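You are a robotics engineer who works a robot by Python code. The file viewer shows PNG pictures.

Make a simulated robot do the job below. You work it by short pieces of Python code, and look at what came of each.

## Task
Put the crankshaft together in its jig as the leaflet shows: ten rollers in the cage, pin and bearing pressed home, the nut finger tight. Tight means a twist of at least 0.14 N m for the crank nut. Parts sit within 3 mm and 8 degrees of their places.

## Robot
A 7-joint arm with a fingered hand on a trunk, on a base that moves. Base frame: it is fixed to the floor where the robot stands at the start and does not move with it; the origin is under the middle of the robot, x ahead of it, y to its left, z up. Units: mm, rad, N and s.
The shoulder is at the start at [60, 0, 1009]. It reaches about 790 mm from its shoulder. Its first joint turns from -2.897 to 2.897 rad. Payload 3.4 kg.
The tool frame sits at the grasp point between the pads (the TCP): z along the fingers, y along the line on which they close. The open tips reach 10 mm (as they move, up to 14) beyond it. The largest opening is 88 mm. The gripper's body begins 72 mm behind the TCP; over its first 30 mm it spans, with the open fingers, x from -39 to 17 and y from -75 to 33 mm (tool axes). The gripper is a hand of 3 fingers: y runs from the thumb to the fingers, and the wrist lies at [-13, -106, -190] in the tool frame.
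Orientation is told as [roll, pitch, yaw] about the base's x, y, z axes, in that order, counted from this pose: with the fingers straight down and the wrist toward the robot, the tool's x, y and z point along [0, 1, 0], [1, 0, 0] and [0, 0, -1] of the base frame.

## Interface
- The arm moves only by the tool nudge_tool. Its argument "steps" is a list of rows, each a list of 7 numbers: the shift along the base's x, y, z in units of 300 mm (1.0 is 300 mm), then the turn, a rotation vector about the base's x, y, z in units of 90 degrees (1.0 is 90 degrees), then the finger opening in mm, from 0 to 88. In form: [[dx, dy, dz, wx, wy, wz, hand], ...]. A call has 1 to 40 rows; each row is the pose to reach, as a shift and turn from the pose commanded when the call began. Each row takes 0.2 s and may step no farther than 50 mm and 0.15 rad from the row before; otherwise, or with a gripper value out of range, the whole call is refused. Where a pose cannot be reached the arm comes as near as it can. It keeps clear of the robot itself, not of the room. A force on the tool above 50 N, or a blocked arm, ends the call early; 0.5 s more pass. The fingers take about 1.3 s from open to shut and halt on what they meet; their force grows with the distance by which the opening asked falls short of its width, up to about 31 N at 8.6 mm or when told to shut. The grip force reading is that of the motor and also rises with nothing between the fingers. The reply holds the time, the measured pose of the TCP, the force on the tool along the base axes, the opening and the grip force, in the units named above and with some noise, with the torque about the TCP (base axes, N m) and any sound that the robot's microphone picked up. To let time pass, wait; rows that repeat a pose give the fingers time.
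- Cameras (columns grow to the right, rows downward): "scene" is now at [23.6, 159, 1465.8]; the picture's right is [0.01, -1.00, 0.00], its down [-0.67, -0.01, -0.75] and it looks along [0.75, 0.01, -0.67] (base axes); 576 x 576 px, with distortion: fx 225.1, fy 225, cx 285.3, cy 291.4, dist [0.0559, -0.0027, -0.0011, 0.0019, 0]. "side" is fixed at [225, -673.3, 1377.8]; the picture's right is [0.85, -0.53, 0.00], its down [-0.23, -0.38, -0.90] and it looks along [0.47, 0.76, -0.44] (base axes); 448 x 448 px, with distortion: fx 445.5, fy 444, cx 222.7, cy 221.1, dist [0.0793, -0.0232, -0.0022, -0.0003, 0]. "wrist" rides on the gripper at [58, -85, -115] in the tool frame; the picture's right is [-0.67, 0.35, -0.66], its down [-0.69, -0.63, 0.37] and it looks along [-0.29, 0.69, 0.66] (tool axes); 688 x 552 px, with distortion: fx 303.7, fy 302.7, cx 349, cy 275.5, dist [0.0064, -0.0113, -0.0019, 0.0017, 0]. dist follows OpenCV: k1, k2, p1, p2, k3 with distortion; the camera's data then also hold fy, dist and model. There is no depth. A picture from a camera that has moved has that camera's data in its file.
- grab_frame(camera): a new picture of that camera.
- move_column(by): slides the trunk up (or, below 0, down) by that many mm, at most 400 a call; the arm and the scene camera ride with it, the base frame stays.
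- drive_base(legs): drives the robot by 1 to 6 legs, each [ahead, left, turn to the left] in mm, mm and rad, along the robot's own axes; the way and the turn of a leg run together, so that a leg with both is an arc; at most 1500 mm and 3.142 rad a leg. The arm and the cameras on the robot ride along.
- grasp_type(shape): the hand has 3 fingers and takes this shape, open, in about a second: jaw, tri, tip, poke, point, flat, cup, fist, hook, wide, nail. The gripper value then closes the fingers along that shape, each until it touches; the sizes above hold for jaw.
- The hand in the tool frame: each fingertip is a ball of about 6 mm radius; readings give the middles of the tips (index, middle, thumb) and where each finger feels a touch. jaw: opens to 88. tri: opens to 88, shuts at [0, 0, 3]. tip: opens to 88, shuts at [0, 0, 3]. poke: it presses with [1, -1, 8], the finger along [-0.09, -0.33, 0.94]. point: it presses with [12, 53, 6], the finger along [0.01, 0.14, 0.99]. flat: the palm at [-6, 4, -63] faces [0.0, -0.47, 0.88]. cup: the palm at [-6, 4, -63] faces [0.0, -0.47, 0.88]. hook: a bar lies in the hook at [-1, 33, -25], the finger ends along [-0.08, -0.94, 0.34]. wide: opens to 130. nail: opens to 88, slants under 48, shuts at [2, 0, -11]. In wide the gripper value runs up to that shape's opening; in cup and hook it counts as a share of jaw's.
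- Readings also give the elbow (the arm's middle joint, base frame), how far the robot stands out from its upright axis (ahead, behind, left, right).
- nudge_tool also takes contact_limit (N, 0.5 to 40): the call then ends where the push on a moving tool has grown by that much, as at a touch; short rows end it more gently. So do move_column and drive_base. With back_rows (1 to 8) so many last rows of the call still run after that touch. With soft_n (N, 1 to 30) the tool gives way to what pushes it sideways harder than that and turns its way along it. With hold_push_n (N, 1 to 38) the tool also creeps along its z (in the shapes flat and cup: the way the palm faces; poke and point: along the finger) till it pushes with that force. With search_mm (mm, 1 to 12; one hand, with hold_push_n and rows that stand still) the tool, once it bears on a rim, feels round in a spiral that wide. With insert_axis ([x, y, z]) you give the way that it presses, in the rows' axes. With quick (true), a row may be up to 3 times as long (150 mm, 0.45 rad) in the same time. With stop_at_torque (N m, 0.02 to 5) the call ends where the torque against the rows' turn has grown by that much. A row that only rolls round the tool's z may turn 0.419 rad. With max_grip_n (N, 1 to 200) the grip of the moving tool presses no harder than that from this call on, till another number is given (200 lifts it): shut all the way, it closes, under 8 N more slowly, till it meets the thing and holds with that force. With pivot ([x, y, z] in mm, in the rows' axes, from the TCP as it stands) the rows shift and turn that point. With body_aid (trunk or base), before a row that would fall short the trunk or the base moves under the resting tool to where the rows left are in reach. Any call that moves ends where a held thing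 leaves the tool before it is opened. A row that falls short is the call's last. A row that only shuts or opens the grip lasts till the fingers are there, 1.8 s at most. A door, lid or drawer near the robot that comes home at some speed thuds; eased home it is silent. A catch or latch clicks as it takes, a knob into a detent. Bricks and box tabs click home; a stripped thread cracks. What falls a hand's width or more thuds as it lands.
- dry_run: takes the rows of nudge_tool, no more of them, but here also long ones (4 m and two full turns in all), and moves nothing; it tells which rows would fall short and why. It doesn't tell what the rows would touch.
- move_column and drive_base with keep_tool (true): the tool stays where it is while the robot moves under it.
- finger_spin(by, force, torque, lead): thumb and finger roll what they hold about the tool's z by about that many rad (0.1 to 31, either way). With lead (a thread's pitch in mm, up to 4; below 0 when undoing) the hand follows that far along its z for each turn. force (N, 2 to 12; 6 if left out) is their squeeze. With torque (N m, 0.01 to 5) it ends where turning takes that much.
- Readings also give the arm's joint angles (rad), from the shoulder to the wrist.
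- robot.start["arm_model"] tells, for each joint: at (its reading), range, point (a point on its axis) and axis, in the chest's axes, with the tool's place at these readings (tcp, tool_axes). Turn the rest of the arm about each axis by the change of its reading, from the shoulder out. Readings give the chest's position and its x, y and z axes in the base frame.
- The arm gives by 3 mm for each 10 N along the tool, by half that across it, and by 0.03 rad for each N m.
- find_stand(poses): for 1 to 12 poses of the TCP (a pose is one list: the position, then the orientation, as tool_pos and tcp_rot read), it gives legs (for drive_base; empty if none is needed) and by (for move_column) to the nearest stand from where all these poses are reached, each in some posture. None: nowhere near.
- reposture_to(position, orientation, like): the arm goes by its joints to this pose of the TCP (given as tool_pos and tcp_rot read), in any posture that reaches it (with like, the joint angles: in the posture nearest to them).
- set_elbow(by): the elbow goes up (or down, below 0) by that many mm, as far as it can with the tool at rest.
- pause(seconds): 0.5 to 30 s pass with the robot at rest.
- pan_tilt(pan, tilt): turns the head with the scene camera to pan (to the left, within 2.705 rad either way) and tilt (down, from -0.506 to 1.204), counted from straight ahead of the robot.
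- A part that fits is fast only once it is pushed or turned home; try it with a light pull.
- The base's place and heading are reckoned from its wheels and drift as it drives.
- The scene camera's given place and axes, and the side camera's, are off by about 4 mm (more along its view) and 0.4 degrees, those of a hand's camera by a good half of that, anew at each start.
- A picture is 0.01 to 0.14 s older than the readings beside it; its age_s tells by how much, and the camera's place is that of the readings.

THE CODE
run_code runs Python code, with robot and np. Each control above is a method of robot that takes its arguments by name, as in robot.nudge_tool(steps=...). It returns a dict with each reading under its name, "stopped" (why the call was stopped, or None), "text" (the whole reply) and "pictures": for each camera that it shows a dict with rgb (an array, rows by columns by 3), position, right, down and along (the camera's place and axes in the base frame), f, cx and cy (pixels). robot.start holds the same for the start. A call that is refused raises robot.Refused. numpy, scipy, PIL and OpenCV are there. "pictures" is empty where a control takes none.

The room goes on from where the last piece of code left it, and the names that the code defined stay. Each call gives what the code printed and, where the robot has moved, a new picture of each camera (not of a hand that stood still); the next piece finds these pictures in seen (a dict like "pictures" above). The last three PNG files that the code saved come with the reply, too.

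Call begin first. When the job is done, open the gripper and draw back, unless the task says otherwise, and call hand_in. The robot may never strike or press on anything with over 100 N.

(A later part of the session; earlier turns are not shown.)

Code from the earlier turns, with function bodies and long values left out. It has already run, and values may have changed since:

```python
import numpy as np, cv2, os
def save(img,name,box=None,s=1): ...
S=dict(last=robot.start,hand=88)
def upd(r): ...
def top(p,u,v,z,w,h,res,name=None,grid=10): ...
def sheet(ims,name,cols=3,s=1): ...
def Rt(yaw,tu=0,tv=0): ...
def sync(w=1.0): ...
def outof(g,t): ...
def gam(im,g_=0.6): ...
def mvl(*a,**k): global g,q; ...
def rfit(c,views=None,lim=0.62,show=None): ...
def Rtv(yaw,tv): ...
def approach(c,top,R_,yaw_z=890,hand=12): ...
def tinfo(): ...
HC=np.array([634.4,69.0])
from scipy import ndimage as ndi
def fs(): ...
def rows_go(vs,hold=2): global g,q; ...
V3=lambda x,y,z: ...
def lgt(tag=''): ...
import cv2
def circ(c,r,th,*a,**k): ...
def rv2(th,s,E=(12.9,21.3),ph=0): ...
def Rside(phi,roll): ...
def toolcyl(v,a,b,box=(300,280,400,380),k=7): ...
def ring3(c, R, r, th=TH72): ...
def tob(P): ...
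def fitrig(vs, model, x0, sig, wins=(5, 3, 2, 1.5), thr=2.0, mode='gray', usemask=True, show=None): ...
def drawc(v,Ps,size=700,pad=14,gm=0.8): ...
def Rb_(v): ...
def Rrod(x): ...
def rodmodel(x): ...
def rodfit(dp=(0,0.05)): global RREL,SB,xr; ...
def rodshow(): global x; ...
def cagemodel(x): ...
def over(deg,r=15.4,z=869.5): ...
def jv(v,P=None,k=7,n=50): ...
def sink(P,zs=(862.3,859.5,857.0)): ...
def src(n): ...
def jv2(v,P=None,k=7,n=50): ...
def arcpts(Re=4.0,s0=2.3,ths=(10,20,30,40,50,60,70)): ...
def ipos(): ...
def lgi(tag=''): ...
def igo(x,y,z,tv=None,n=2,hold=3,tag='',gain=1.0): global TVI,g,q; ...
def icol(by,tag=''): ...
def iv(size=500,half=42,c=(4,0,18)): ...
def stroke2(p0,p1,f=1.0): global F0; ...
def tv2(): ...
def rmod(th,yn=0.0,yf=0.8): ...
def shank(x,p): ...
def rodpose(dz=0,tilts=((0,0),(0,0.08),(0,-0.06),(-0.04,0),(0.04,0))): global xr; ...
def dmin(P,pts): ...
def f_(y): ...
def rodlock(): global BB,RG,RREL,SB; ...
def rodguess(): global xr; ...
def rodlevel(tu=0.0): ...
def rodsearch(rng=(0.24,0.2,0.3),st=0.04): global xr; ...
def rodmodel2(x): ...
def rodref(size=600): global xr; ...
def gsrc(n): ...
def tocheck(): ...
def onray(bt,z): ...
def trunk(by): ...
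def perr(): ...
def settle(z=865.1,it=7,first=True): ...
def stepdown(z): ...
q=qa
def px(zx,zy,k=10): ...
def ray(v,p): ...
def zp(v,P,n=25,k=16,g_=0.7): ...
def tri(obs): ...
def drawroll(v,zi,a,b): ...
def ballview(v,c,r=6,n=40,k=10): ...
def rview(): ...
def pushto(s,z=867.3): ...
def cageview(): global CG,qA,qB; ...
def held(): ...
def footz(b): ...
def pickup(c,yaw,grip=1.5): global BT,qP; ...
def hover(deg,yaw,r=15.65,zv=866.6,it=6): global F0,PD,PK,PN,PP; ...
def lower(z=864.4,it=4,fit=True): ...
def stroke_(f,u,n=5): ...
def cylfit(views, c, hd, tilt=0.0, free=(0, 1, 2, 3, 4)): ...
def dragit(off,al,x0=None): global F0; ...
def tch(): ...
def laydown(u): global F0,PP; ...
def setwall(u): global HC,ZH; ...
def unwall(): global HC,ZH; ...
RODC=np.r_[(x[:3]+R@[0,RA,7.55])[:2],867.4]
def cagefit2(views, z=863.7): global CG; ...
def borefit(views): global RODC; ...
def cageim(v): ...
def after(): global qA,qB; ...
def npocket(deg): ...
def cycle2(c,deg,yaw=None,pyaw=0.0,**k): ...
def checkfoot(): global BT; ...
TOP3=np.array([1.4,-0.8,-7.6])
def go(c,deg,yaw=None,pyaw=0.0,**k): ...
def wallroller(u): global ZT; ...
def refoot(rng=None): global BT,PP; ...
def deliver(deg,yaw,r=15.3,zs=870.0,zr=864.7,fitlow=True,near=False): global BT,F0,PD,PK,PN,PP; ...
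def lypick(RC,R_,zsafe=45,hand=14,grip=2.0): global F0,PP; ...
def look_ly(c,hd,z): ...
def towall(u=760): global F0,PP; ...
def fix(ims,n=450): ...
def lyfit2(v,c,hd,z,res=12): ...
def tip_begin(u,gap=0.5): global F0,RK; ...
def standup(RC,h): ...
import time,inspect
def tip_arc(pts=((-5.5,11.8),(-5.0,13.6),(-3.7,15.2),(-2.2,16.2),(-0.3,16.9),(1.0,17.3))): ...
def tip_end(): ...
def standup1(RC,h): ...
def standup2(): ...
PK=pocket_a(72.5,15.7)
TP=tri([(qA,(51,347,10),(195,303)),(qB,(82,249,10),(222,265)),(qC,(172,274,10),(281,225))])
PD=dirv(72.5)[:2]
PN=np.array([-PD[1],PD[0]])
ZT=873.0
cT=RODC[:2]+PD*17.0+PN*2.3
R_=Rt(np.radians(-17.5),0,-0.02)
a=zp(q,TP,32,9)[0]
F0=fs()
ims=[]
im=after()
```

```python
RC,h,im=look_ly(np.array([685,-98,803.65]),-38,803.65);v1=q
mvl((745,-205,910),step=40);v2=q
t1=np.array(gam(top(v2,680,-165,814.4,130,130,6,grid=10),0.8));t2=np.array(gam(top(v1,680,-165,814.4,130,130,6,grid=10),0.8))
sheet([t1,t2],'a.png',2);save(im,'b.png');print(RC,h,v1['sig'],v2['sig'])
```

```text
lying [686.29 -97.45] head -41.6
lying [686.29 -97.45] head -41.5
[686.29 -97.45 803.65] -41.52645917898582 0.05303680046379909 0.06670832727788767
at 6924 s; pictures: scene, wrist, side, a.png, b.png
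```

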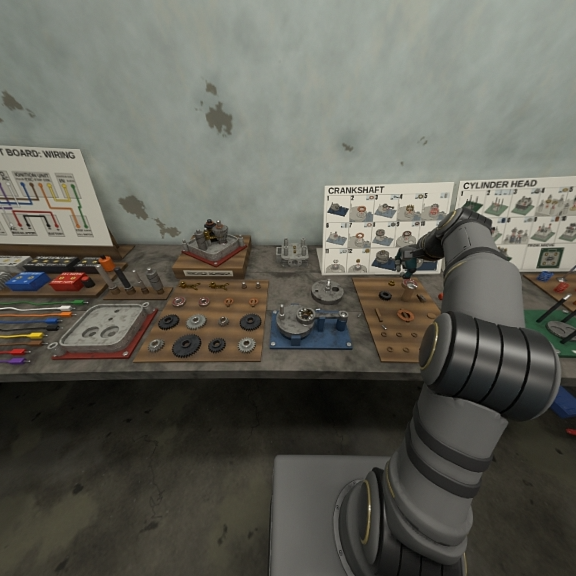

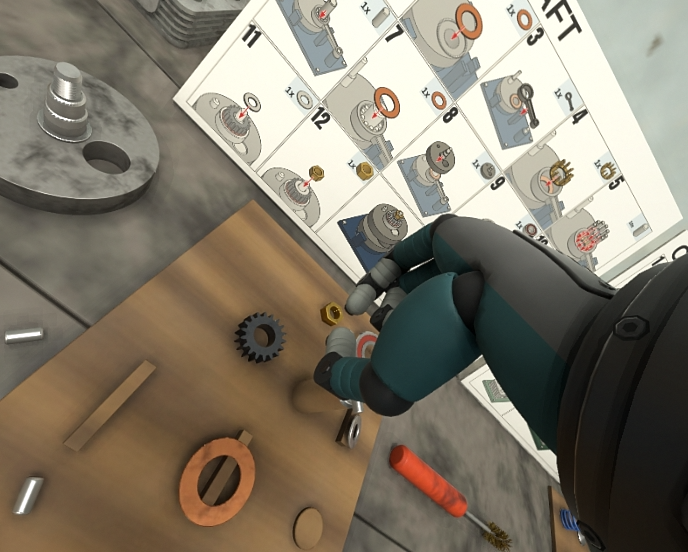

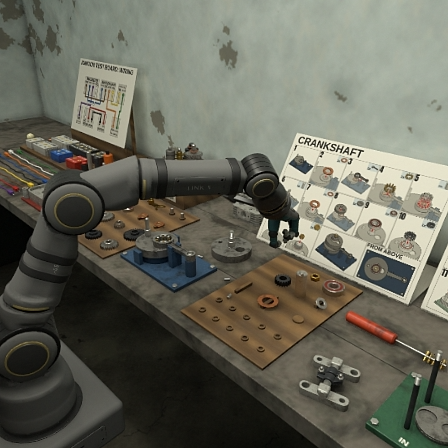

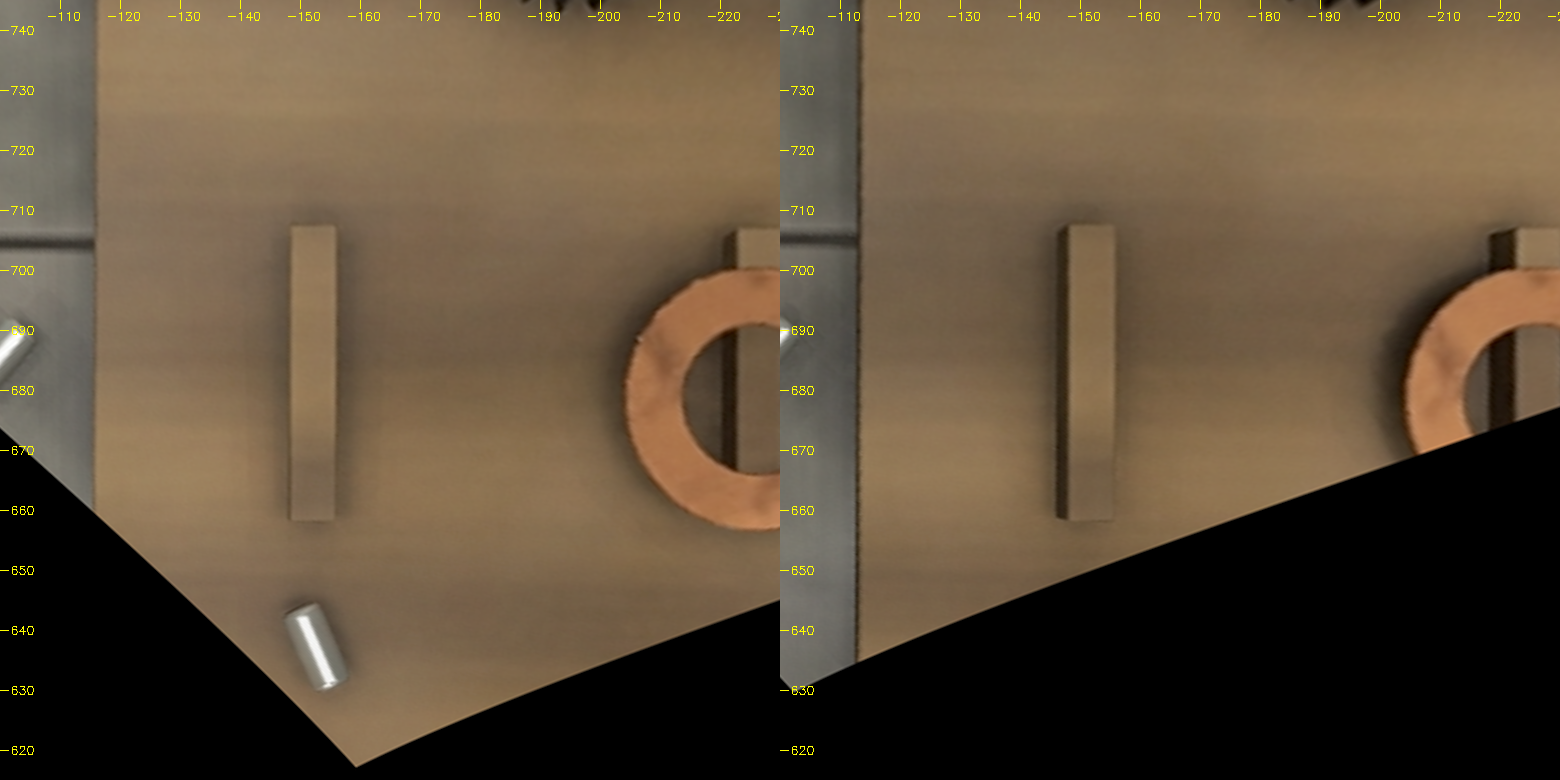

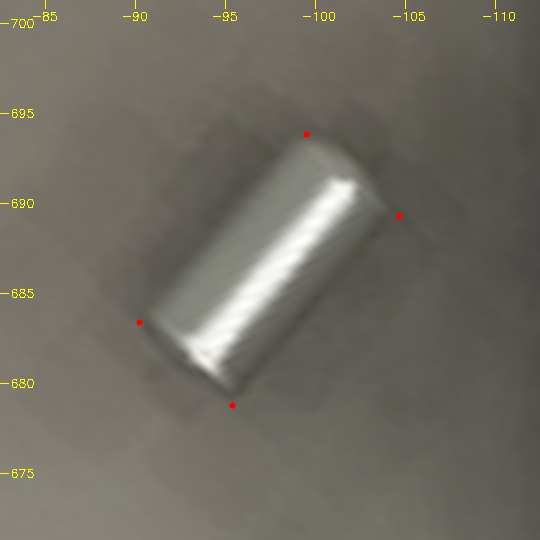

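```python
ims=lypick(RC,Rtv(np.radians(h+90),-0.04),hand=11.5)
WV=-155.8;ZB=805.8
RC2,h2,im=towall(683); sheet([cv2.resize(np.array(i),(450,450)) for i in ims+[im]],'a.png',3); print(RC2, h2)
```

```text
loc in 26/36 sig 0.33 d [-0.25  0.53 -0.31]
loc in 24/36 sig 0.33 d [ 0.54  0.54 -0.39]
loc in 20/33 sig 0.42 d [ 1.48 -0.23 -2.04]
loc in 25/33 sig 0.38 d [ 0.47 -1.12 -0.59]
loc in 21/29 sig 0.40 d [ 0.06 -0.14 -0.56]
loc in 19/30 sig 0.36 d [ 0.59  0.1  -0.5 ]
err [-0.66 -0.07 -2.07] F [-2.6  0.1 17. ] sig 0.36
loc in 21/28 sig 0.35 d [ 0.18 -1.43 -1.21]
  t 6934.1 gap 3.7 grip 2.3 tips [  2.9   6.2 -10.2] [  2.9  -9.8 -13.7] touch [[0.8, 2.4, -6.9], None, [0.7, -20.2, -10.0]] F [-2.86, -0.21, 13.88] 
loc in 25/39 sig 0.30 d [ 0.31  0.41 -1.25]
lay [-0.41  0.57  2.38] [ 0.8 -0.5  2.1]
lying [ 683.77 -165.45] head 90.0
lying [ 683.77 -165.45] head 90.1
[ 683.77 -165.45  809.25] 90.09439790933628
at 6947 s; pictures: scene, wrist, side, a.png
```

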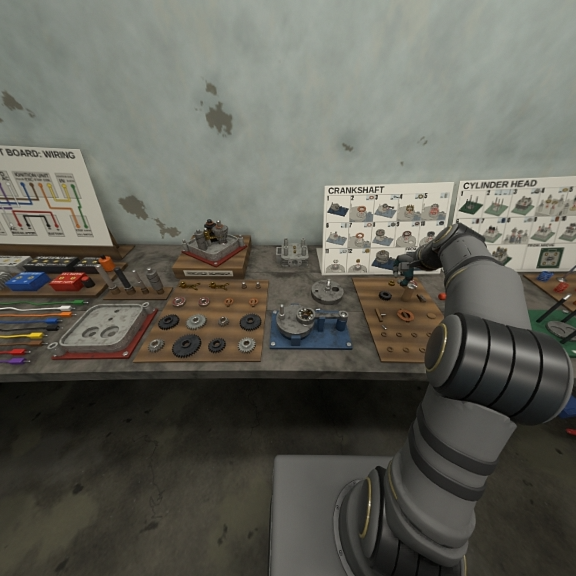

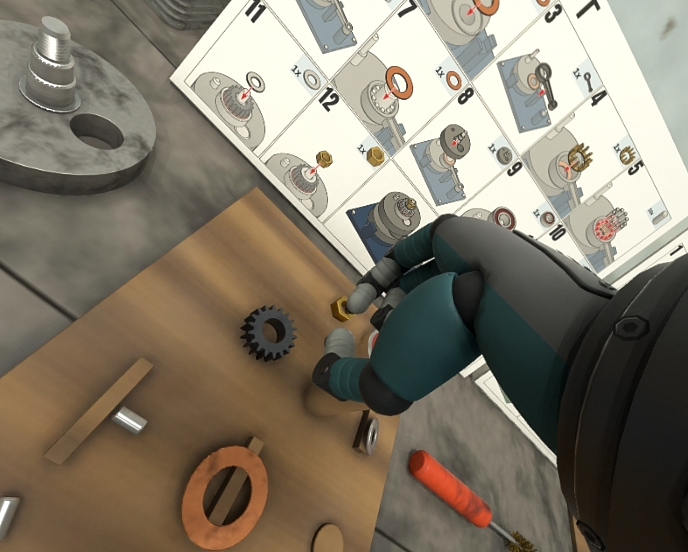

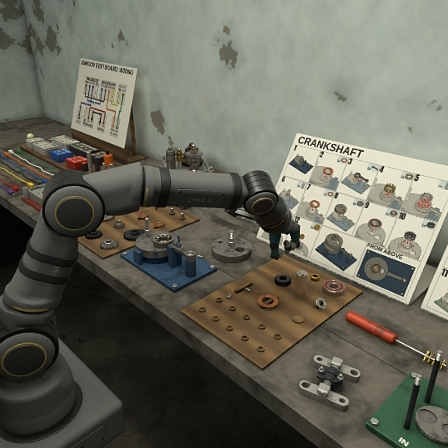

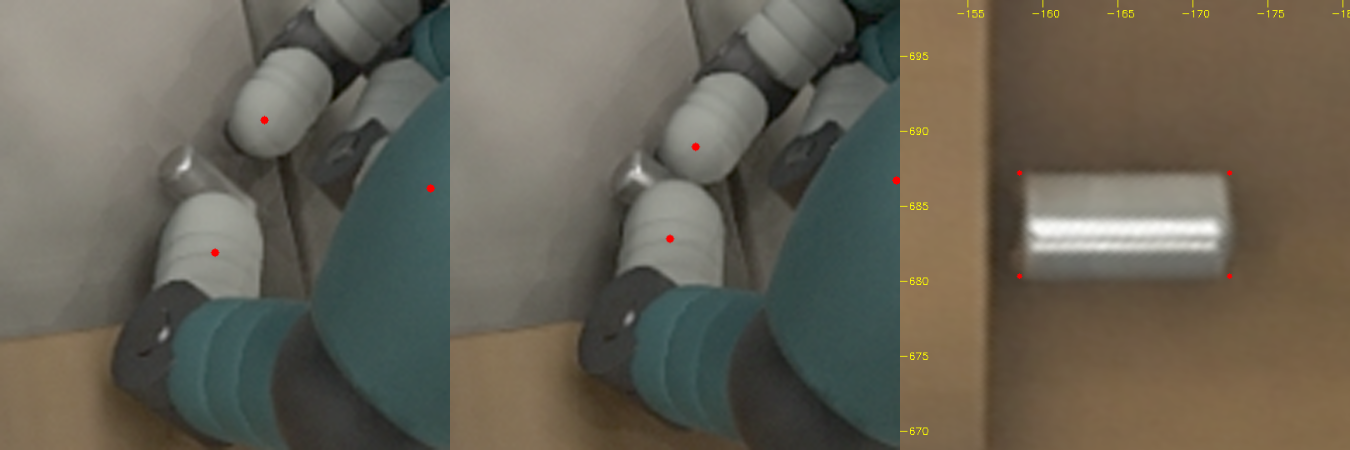

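```python
WV=-156.0
def two(res=11,w=40):
    return [np.array(gam(top(q,HC[0],HC[1]+5,ZB+z,w,w,res,grid=5),0.8)) for z in (0.5,13.5)]
ims=standup1(RC2,h2); sheet([cv2.resize(np.array(i),(440,440)) for i in ims[-6:]+two()],'a.png',4); print(q['sig'])
```

```text
down thumb x -12.2 y 0.5 z 5.9 | Fx 0.1 Fy 0.2 Fz -0.2   
touch thumb x -6.6 y 0.4 z 5.9 | Fx -1.2 Fy 0.3 Fz 0.6 touch dx 3.0 dy -0.1 dz -1.9  
push thumb x -6.6 y 0.1 z 5.3 | Fx -2.1 Fy -0.2 Fz 1.1 touch dx 3.4 dy 1.9 dz -0.4  
 thumb x -6.6 y -0.4 z 7.4 | Fx -3.6 Fy 0.2 Fz 1.1 touch dx 4.6 dy 0.0 dz -0.8  
 thumb x -6.5 y -0.3 z 8.4 | Fx -3.6 Fy 0.6 Fz 1.2 touch dx 3.3 dy 0.2 dz -0.5  
p -5.5 11.8 thumb x -5.1 y -0.6 z 13.1 | Fx -3.1 Fy -0.2 Fz 1.4 touch dx 2.8 dy 0.5 dz -3.1  
p -5.0 13.6 thumb x -5.5 y 0.6 z 12.8 | Fx -2.8 Fy -0.8 Fz 1.7 touch dx 3.7 dy -0.7 dz -1.1  
p -3.7 15.2 thumb x -3.4 y 0.4 z 16.0 | Fx -2.3 Fy 0.3 Fz 1.9 touch dx 3.2 dy 1.3 dz -3.6  
p -2.2 16.2 thumb x -2.1 y 0.4 z 16.1 | Fx -2.6 Fy 0.1 Fz 2.6 touch dx 2.1 dy -0.1 dz -4.0  
p -0.3 16.9 thumb x -1.1 y 0.3 z 16.8 | Fx -3.0 Fy -0.0 Fz 3.0 touch dx 2.3 dy 0.1 dz -3.8  
p 1.0 17.3 thumb x 1.9 y 0.1 z 18.2 | Fx -1.6 Fy -0.1 Fz 4.0 touch dx 1.3 dy -0.1 dz -5.1  
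0.07674173673095251
at 6963 s; pictures: scene, wrist, side, a.png
```

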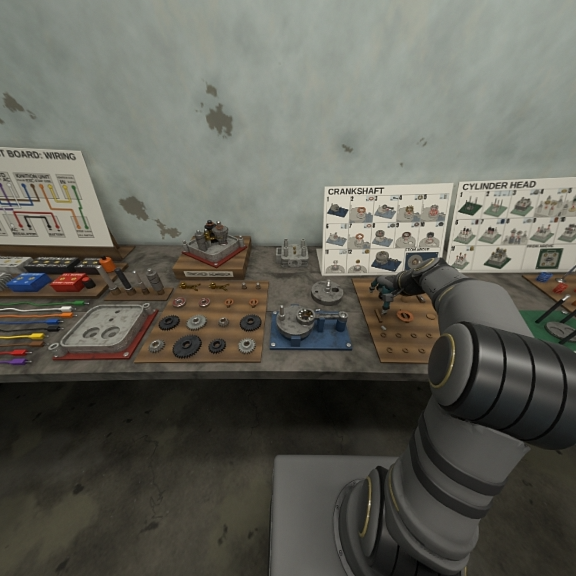

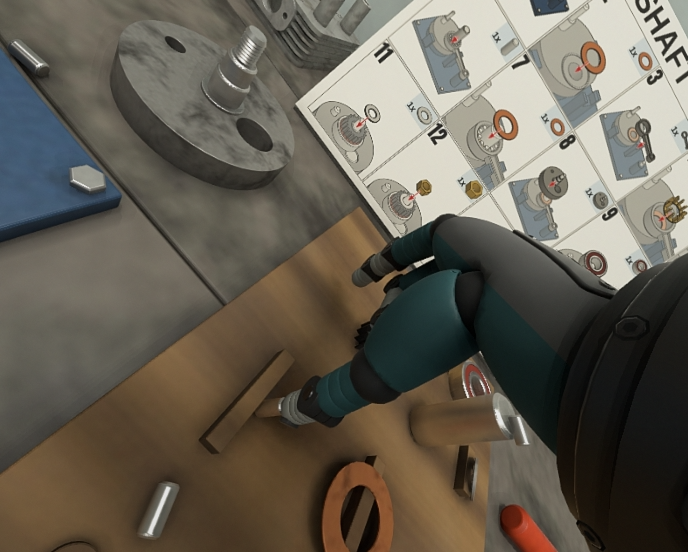

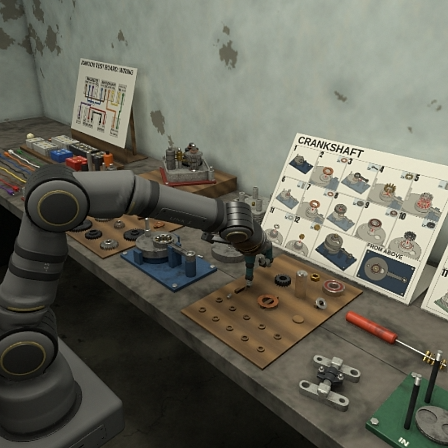

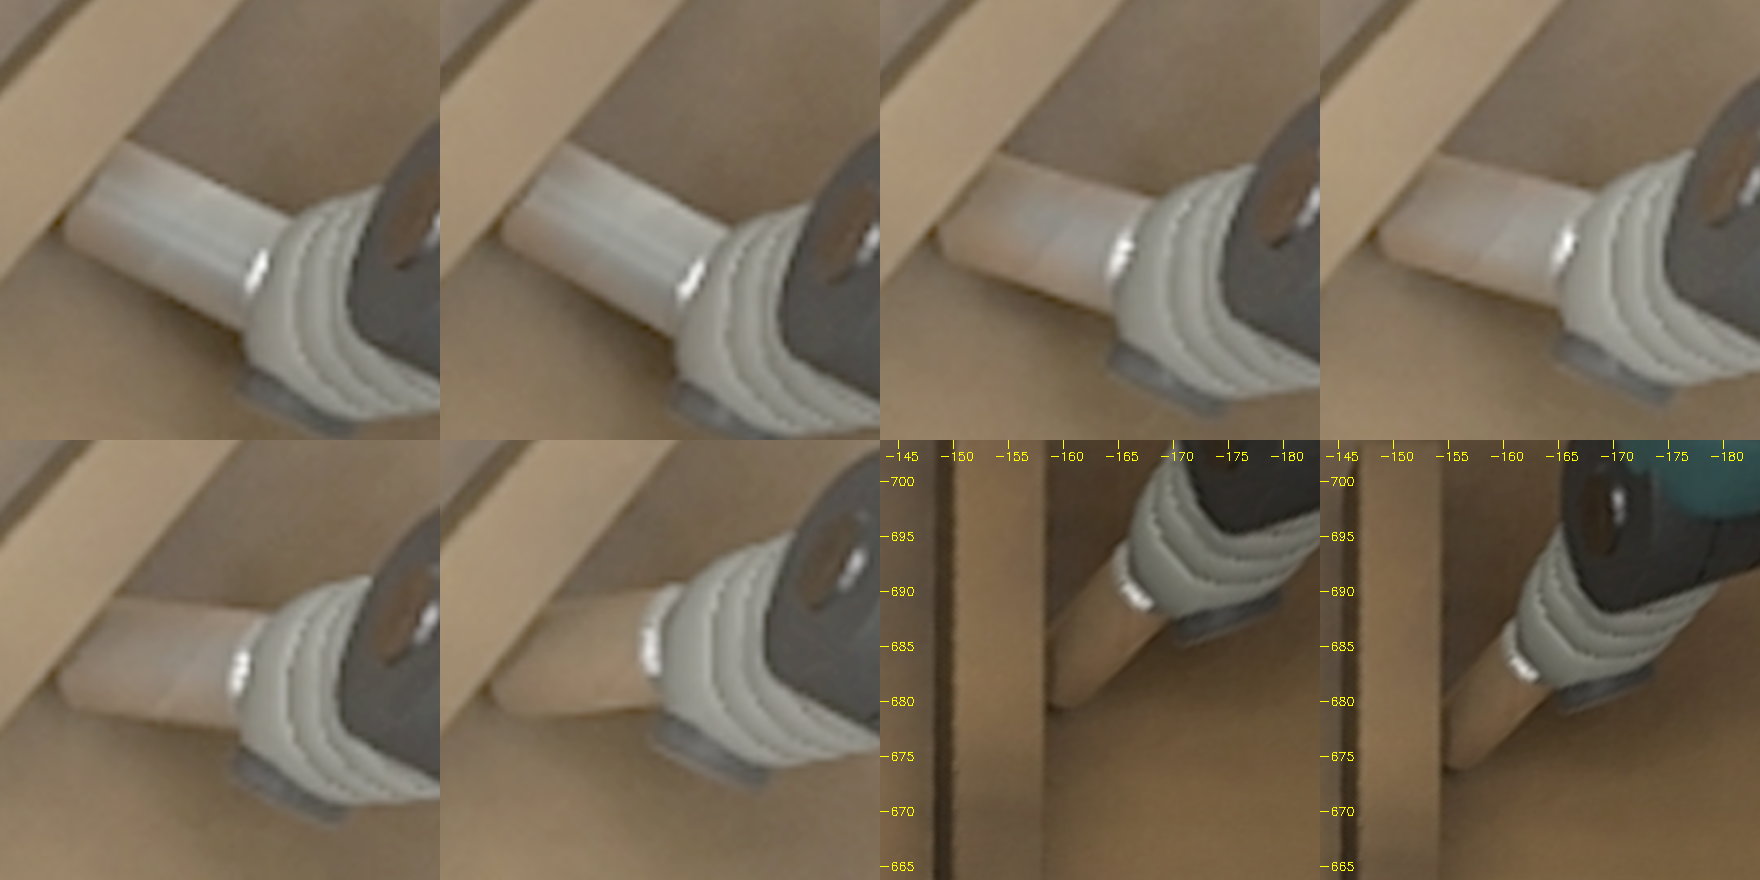

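```python
def tip_end(dy=0.0):
    rows_go([V3(x,dy*min(x/1.8,1),z) for x,z in ((0.8,0.3),(1.6,0.8),(2.1,1.6),(2.2,3.0),(2.0,5.0))],hold=2);lgt('fin')
    rows_go([V3(-1,0,3),V3(-3,0,12)],hold=0);unwall();mvl(d=(0,0,55),step=20,hold=0,max_grip_n=20)
    r=upd(robot.grasp_type(shape='nail'));S['hand']=88;sync()
def wallroller(u):
    global ZT
    mvl((u+62,WV-45,905),Rt(0,0,0),hand=12,max_grip_n=20,step=35);v1=q;mvl((u+35,WV-38,885),hold=1);v2=q
    ZT=ZB+13.9;res=10;t=top(v1,u,WV-4,ZT,24,24,res,grid=0).astype(float).min(2);sm=ndi.gaussian_filter(t,15);i=np.unravel_index(sm.argmax(),sm.shape);c0=(t.shape[0]-1)/2
    c=(u+(c0-i[0])/res,WV-4+(c0-i[1])/res);c=rfit(c,[v1,v2],lim=0.9)[0];print('wall roller',c,v1['sig'],v2['sig'])
    im=np.array(gam(top(v1,c[0],c[1],ZT,24,24,18,grid=5),0.8));cv2.circle(im,(im.shape[1]//2,im.shape[0]//2),62,(255,0,0),1);return c,im
tip_end(1.0); c,im=wallroller(683); save(im,'a.png')
```

```text
fin thumb x 5.3 y 0.2 z 20.9 | Fx -0.1 Fy 0.2 Fz 0.2   
wall roller [ 682.67 -159.88  819.7 ] 0.06237756062520756 0.06031730108128063
at 6970 s; pictures: scene, wrist, side, a.png
```

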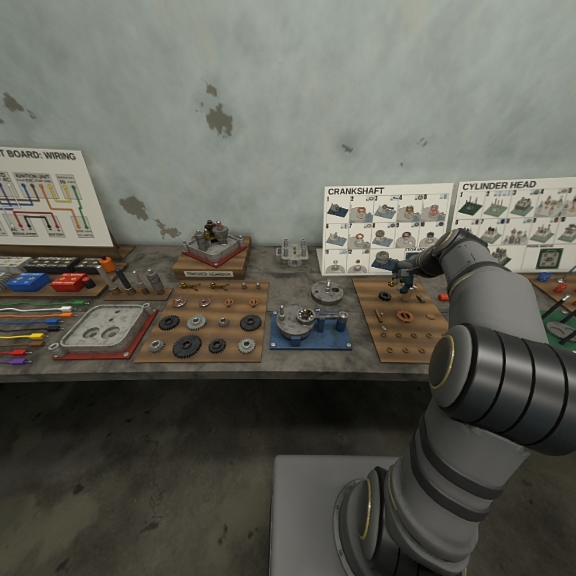

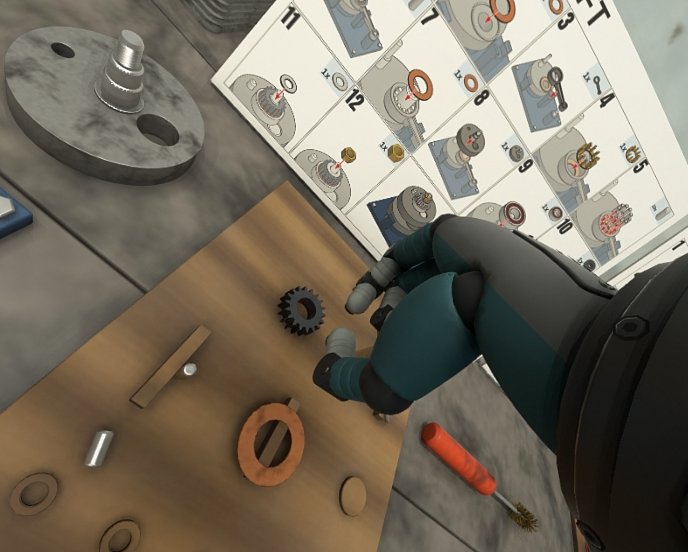

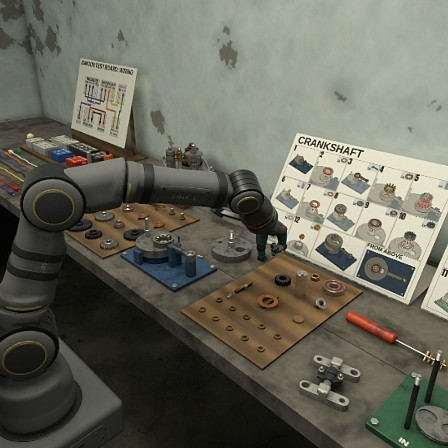

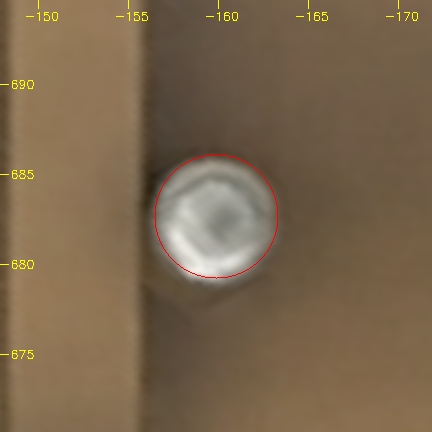

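```python
ok=go(c,-35.5,yaw=-35,pyaw=0.0)
if ok:
    im=after();save(im,'b.png')
```

```text
pick err [-0.08  0.3  -0.07] top in tool [ 1.7  -0.88 -7.54] sig 0.10
  t 6977.0 gap 1.6 grip 2.5 tips [  2.5   6.1 -10.3] [  2.   -9.  -11.1] touch [[2.1, 2.5, -6.0], None, [2.1, -4.4, -6.7]] F [-0.18, -0.27, 1.02] 
  t 6978.0 gap 1.1 grip 2.4 tips [  2.5   6.1 -10.3] [  2.   -9.  -11.1] touch [[1.8, 2.3, -4.5], None, [1.8, -5.3, -4.5]] F [-0.3, -0.3, 0.2] 
  t 6981.6 gap 1.0 grip 2.0 tips [  2.5   6.1 -10.3] [  2.   -9.  -11.1] touch [[2.6, 1.8, -5.1], None, [2.1, -5.8, -5.3]] F [-0.6, -0.8, -0.2] 
  foot [ 2.53 -1.47  6.9 ] score 21.7 med 9.1
BT [ 2.41 -1.28  7.16]
 settle er -1.73 et 0.78 z 870.17 gap 2.1 foot [ 3.06 -0.55]
 settle er -0.12 et -0.03 z 869.71 gap 1.8 foot [ 3.11 -0.48]
 low er 0.73 et -0.69 z 864.90 gap 1.7 foot [ 3.57 -1.48]
 settle er 0.14 et -0.31 z 869.73 gap 1.7 foot [ 3.64 -1.62]
 low er 0.29 et 0.08 z 865.55 gap 1.7 foot [ 3.72 -1.55]
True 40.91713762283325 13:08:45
RODC [635.02  68.42 867.4 ] (263, 0.13249563695348063)
CG [634.63  68.57] -17.5 (coarse -17)
at 6997 s; pictures: scene, wrist, side, a.png, b.png
```

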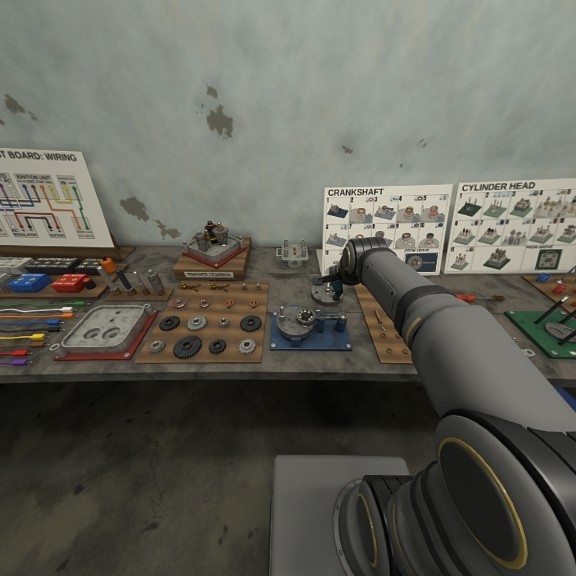

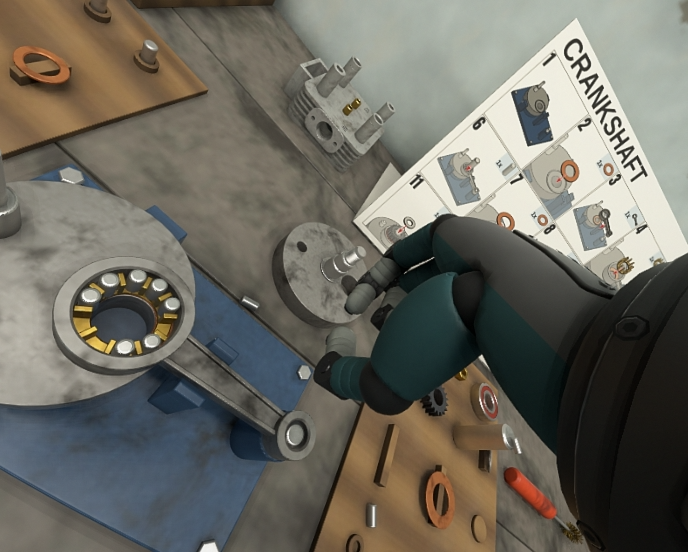

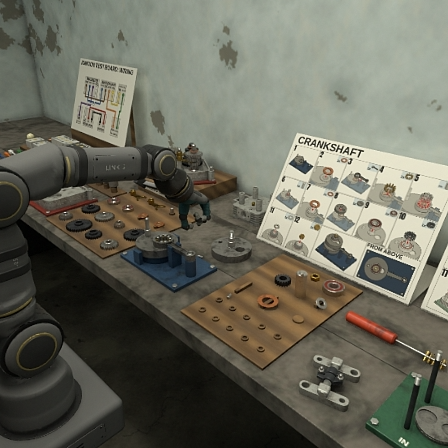

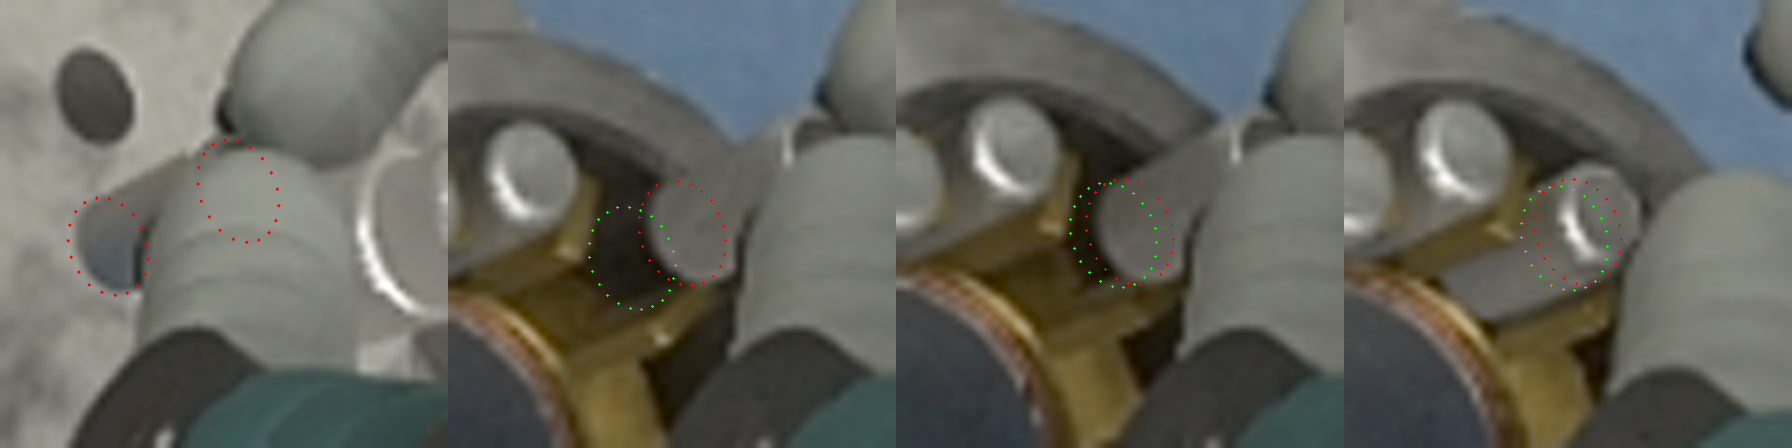

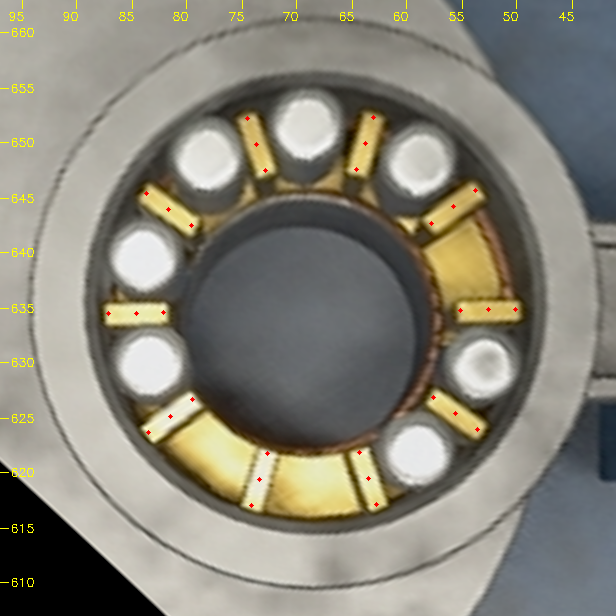

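```python
RC,h,im0=look_ly(np.array([637,-153,809.3]),23,809.3)
ims=lypick(RC,Rtv(np.radians(h-90),-0.04),hand=14)
RC2,h2,im=towall(683);sheet([cv2.resize(np.array(i),(450,450)) for i in [im0]+ims+[im]],'a.png',4);print(RC2,h2,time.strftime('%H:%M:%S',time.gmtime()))
if abs(h2-90)<6 and -12<RC2[1]-WV<-7:
    ims=standup1(RC2,h2);sheet([cv2.resize(np.array(i),(440,440)) for i in ims[-2:]+two()],'b.png',4);print(q['sig'],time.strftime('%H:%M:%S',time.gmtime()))
```

```text
lying [ 636.54 -153.11] head 23.5
lying [ 636.53 -153.11] head 23.5
loc in 24/40 sig 0.35 d [-1.17  0.97  0.41]
loc in 12/25 sig 0.46 d [0.07 0.47 0.25]
loc in 22/29 sig 0.37 d [-0.06 -0.87  0.14]
err [-0.1  -0.48 -0.08] F [-0.  -0.1 -0.8] sig 0.37
loc in 17/31 sig 0.41 d [-0.26 -0.29  0.39]
  t 7007.0 gap 3.3 grip 2.0 tips [ 2.9  5.4 -8.5] [  1.4  -8.5 -12.4] touch [[0.9, 0.9, -7.5], None, [1.6, -4.1, -8.4]] F [0.07, -0.35, 0.35] 
loc in 22/37 sig 0.34 d [ 0.98 -0.33 -0.2 ]
lay [ 0.31 -0.22  1.81] [0.7 0.  2.1]
lying [ 684.65 -166.68] head 93.7
lying [ 684.65 -166.67] head 93.7
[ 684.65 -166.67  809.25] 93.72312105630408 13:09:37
down thumb x -12.5 y -0.3 z 6.3 | Fx 0.3 Fy 0.5 Fz 0.0   
touch thumb x -7.0 y -1.2 z 5.9 | Fx -1.2 Fy 0.1 Fz 0.2 touch dx 4.0 dy 0.3 dz -2.5  
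push thumb x -6.9 y 0.1 z 5.8 | Fx -2.1 Fy -0.5 Fz 0.6 touch dx 4.2 dy 0.6 dz -0.3  
 thumb x -6.7 y -0.4 z 7.6 | Fx -3.2 Fy -0.3 Fz 0.0 touch dx 4.7 dy -0.0 dz -0.8  
 thumb x -7.0 y -0.1 z 8.3 | Fx -2.1 Fy 0.1 Fz 0.0 touch dx 5.0 dy -0.5 dz -2.1  
p -5.5 11.8 thumb x -5.5 y 0.0 z 12.6 | Fx -3.2 Fy -0.3 Fz 0.6 touch dx 3.9 dy 1.1 dz -2.4  
p -5.0 13.6 thumb x -5.1 y -0.1 z 14.0 | Fx -2.3 Fy -0.1 Fz 1.1 touch dx 5.0 dy 1.1 dz -4.2  
p -3.7 15.2 thumb x -4.0 y 0.2 z 15.1 | Fx -1.7 Fy -0.1 Fz 1.4 touch dx 4.0 dy -0.2 dz -2.6  
p -2.2 16.2 thumb x -2.0 y 0.5 z 16.3 | Fx -2.1 Fy -0.1 Fz 1.3 touch dx 3.0 dy 0.7 dz -3.3  
p -0.3 16.9 thumb x 0.3 y -0.1 z 18.2 | Fx -1.5 Fy -0.6 Fz 2.1 touch dx 1.8 dy 1.5 dz -3.7  
p 1.0 17.3 thumb x 1.0 y -0.9 z 17.2 | Fx -1.8 Fy -0.8 Fz 3.7 touch dx 2.2 dy 2.0 dz -5.4  
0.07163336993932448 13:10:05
at 7039 s; pictures: scene, wrist, side, a.png, b.png
```

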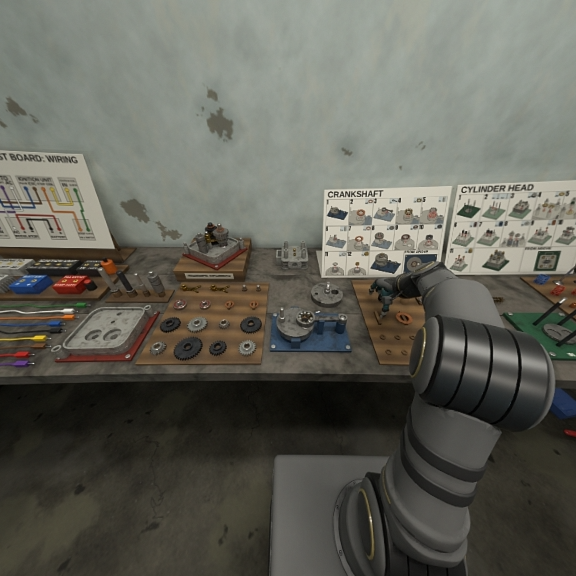

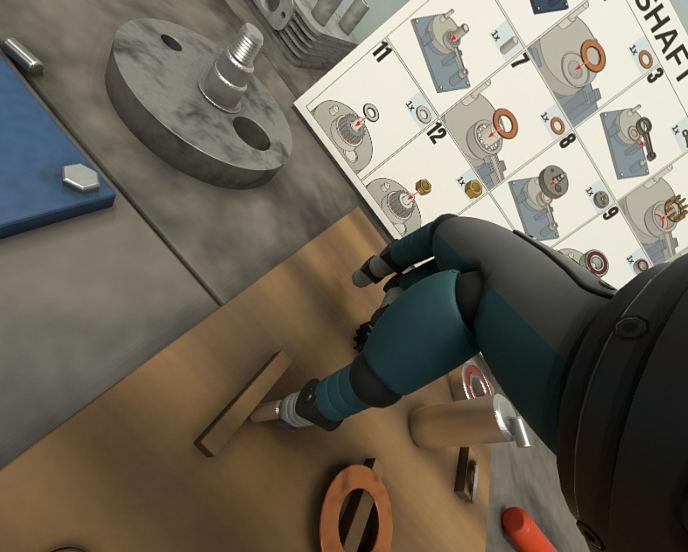

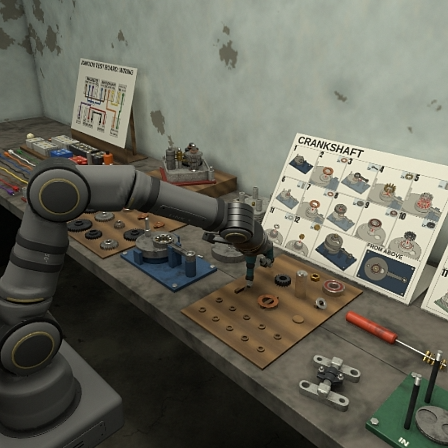

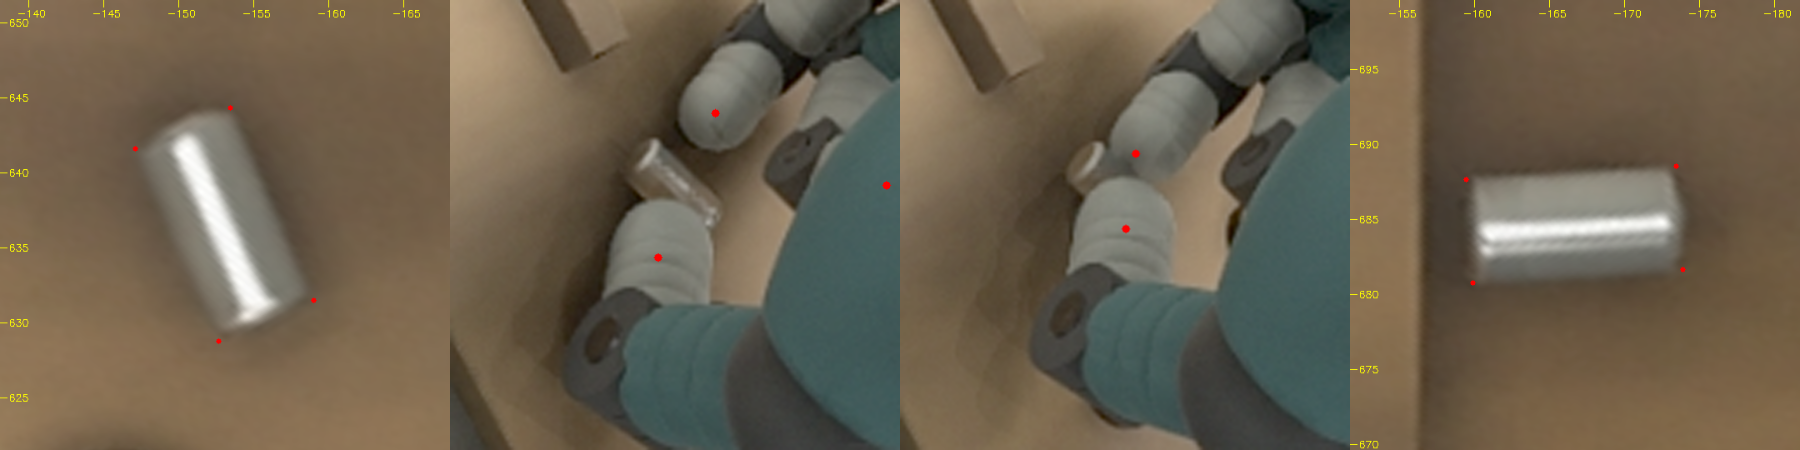

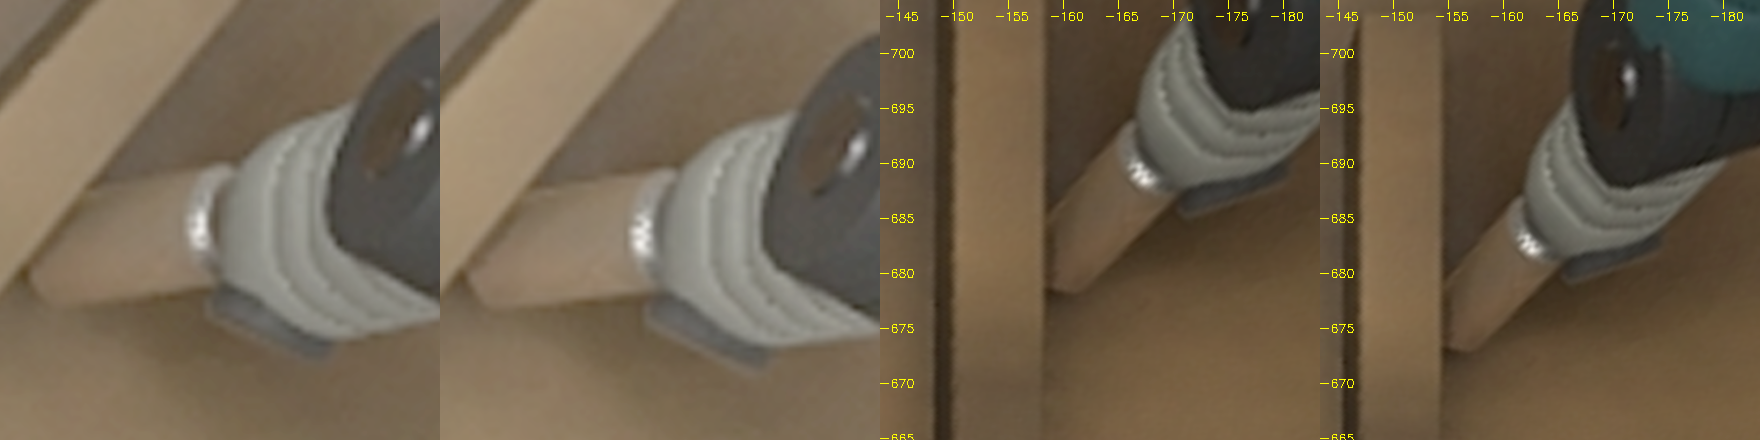

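```python
rows_go([V3(0.4,0.6,0.2),V3(0.8,1.2,0.5)],hold=2); lgt('x'); tip_end(1.5); c,im=wallroller(682); save(im,'c.png')
```

```text
x thumb x 1.7 y 0.8 z 18.0 | Fx -2.1 Fy -0.9 Fz 4.2 touch dx 2.2 dy 1.8 dz -4.4  
fin thumb x 4.8 y 1.8 z 21.3 | Fx -0.4 Fy 0.1 Fz -0.1   
wall roller [ 680.97 -159.92  819.7 ] 0.06467247470275889 0.06411684417548007
at 7048 s; pictures: scene, wrist, side, c.png
```

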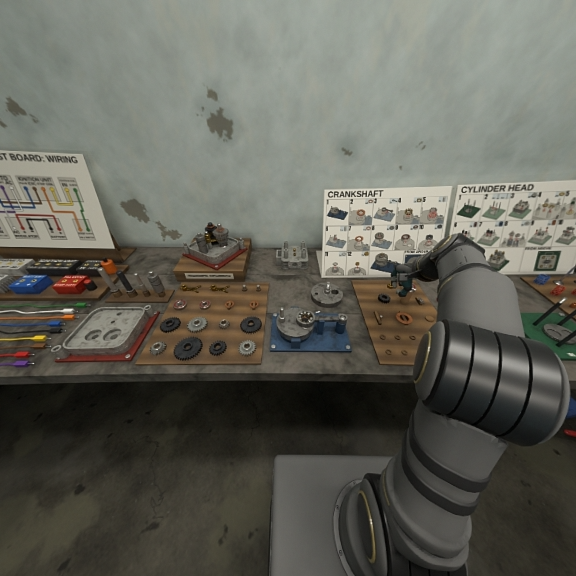

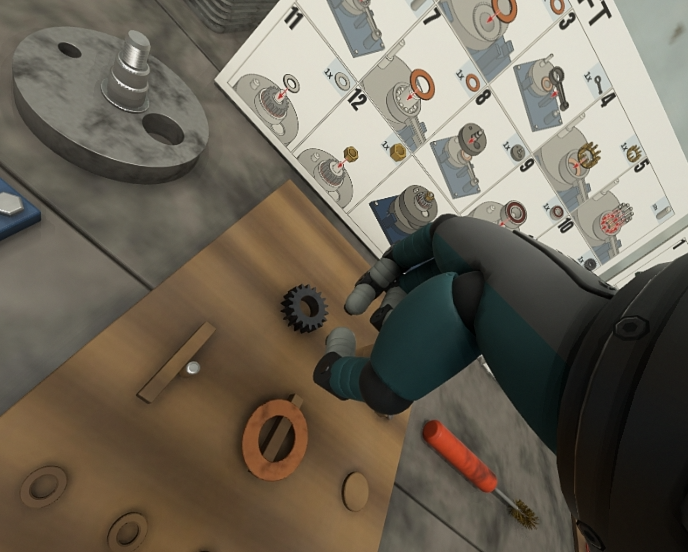

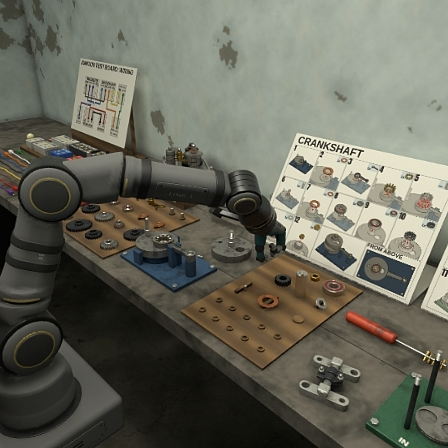

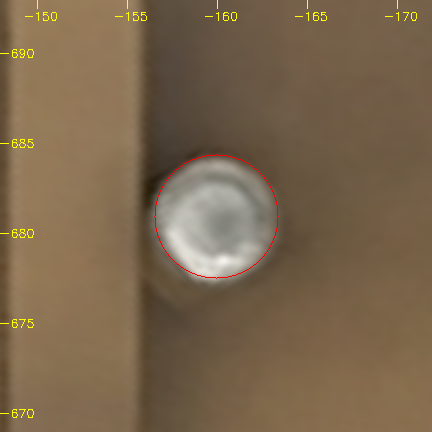

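```python
ok=go(c,-71.5,yaw=-60,pyaw=0.0)
if ok:
    im=after();save(im,'b.png')
```

```text
pick err [-0.22  0.25  0.26] top in tool [ 1.65 -1.01 -7.86] sig 0.10
  t 7056.3 gap 2.1 grip 2.0 tips [  2.9   5.6 -10. ] [  1.9  -8.5 -11.4] touch [[2.3, 2.1, -6.6], None, [1.4, -5.4, -7.1]] F [-0.1, 0.14, 1.12] 
  t 7057.3 gap 1.3 grip 1.9 tips [  2.9   5.6 -10. ] [  1.9  -8.5 -11.4] touch [[2.4, 2.4, -5.8], None, [2.1, -4.6, -6.6]] F [-0.3, 0.7, 0.3] 
  t 7061.4 gap 1.6 grip 2.5 tips [  2.9   5.6 -10. ] [  1.9  -8.5 -11.4] touch [[2.2, 2.0, -4.5], None, [2.3, -5.0, -4.4]] F [0.6, 0.4, -0.1] 
  foot [ 2.53 -0.67  6.9 ] score 20.8 med 8.9
BT [ 2.58 -0.74  6.79]
 settle er 0.27 et 0.11 z 869.96 gap 1.4 foot [ 3.02 -1.22]
 low er 0.49 et -0.13 z 864.49 gap 1.4 foot [ 2.9  -1.15]
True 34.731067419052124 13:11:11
RODC [635.03  68.44 867.4 ] (260, 0.1438121776859363)
CG [634.66  68.6 ] -17.5 (coarse -17)
at 7073 s; pictures: scene, wrist, side, a.png, b.png
```

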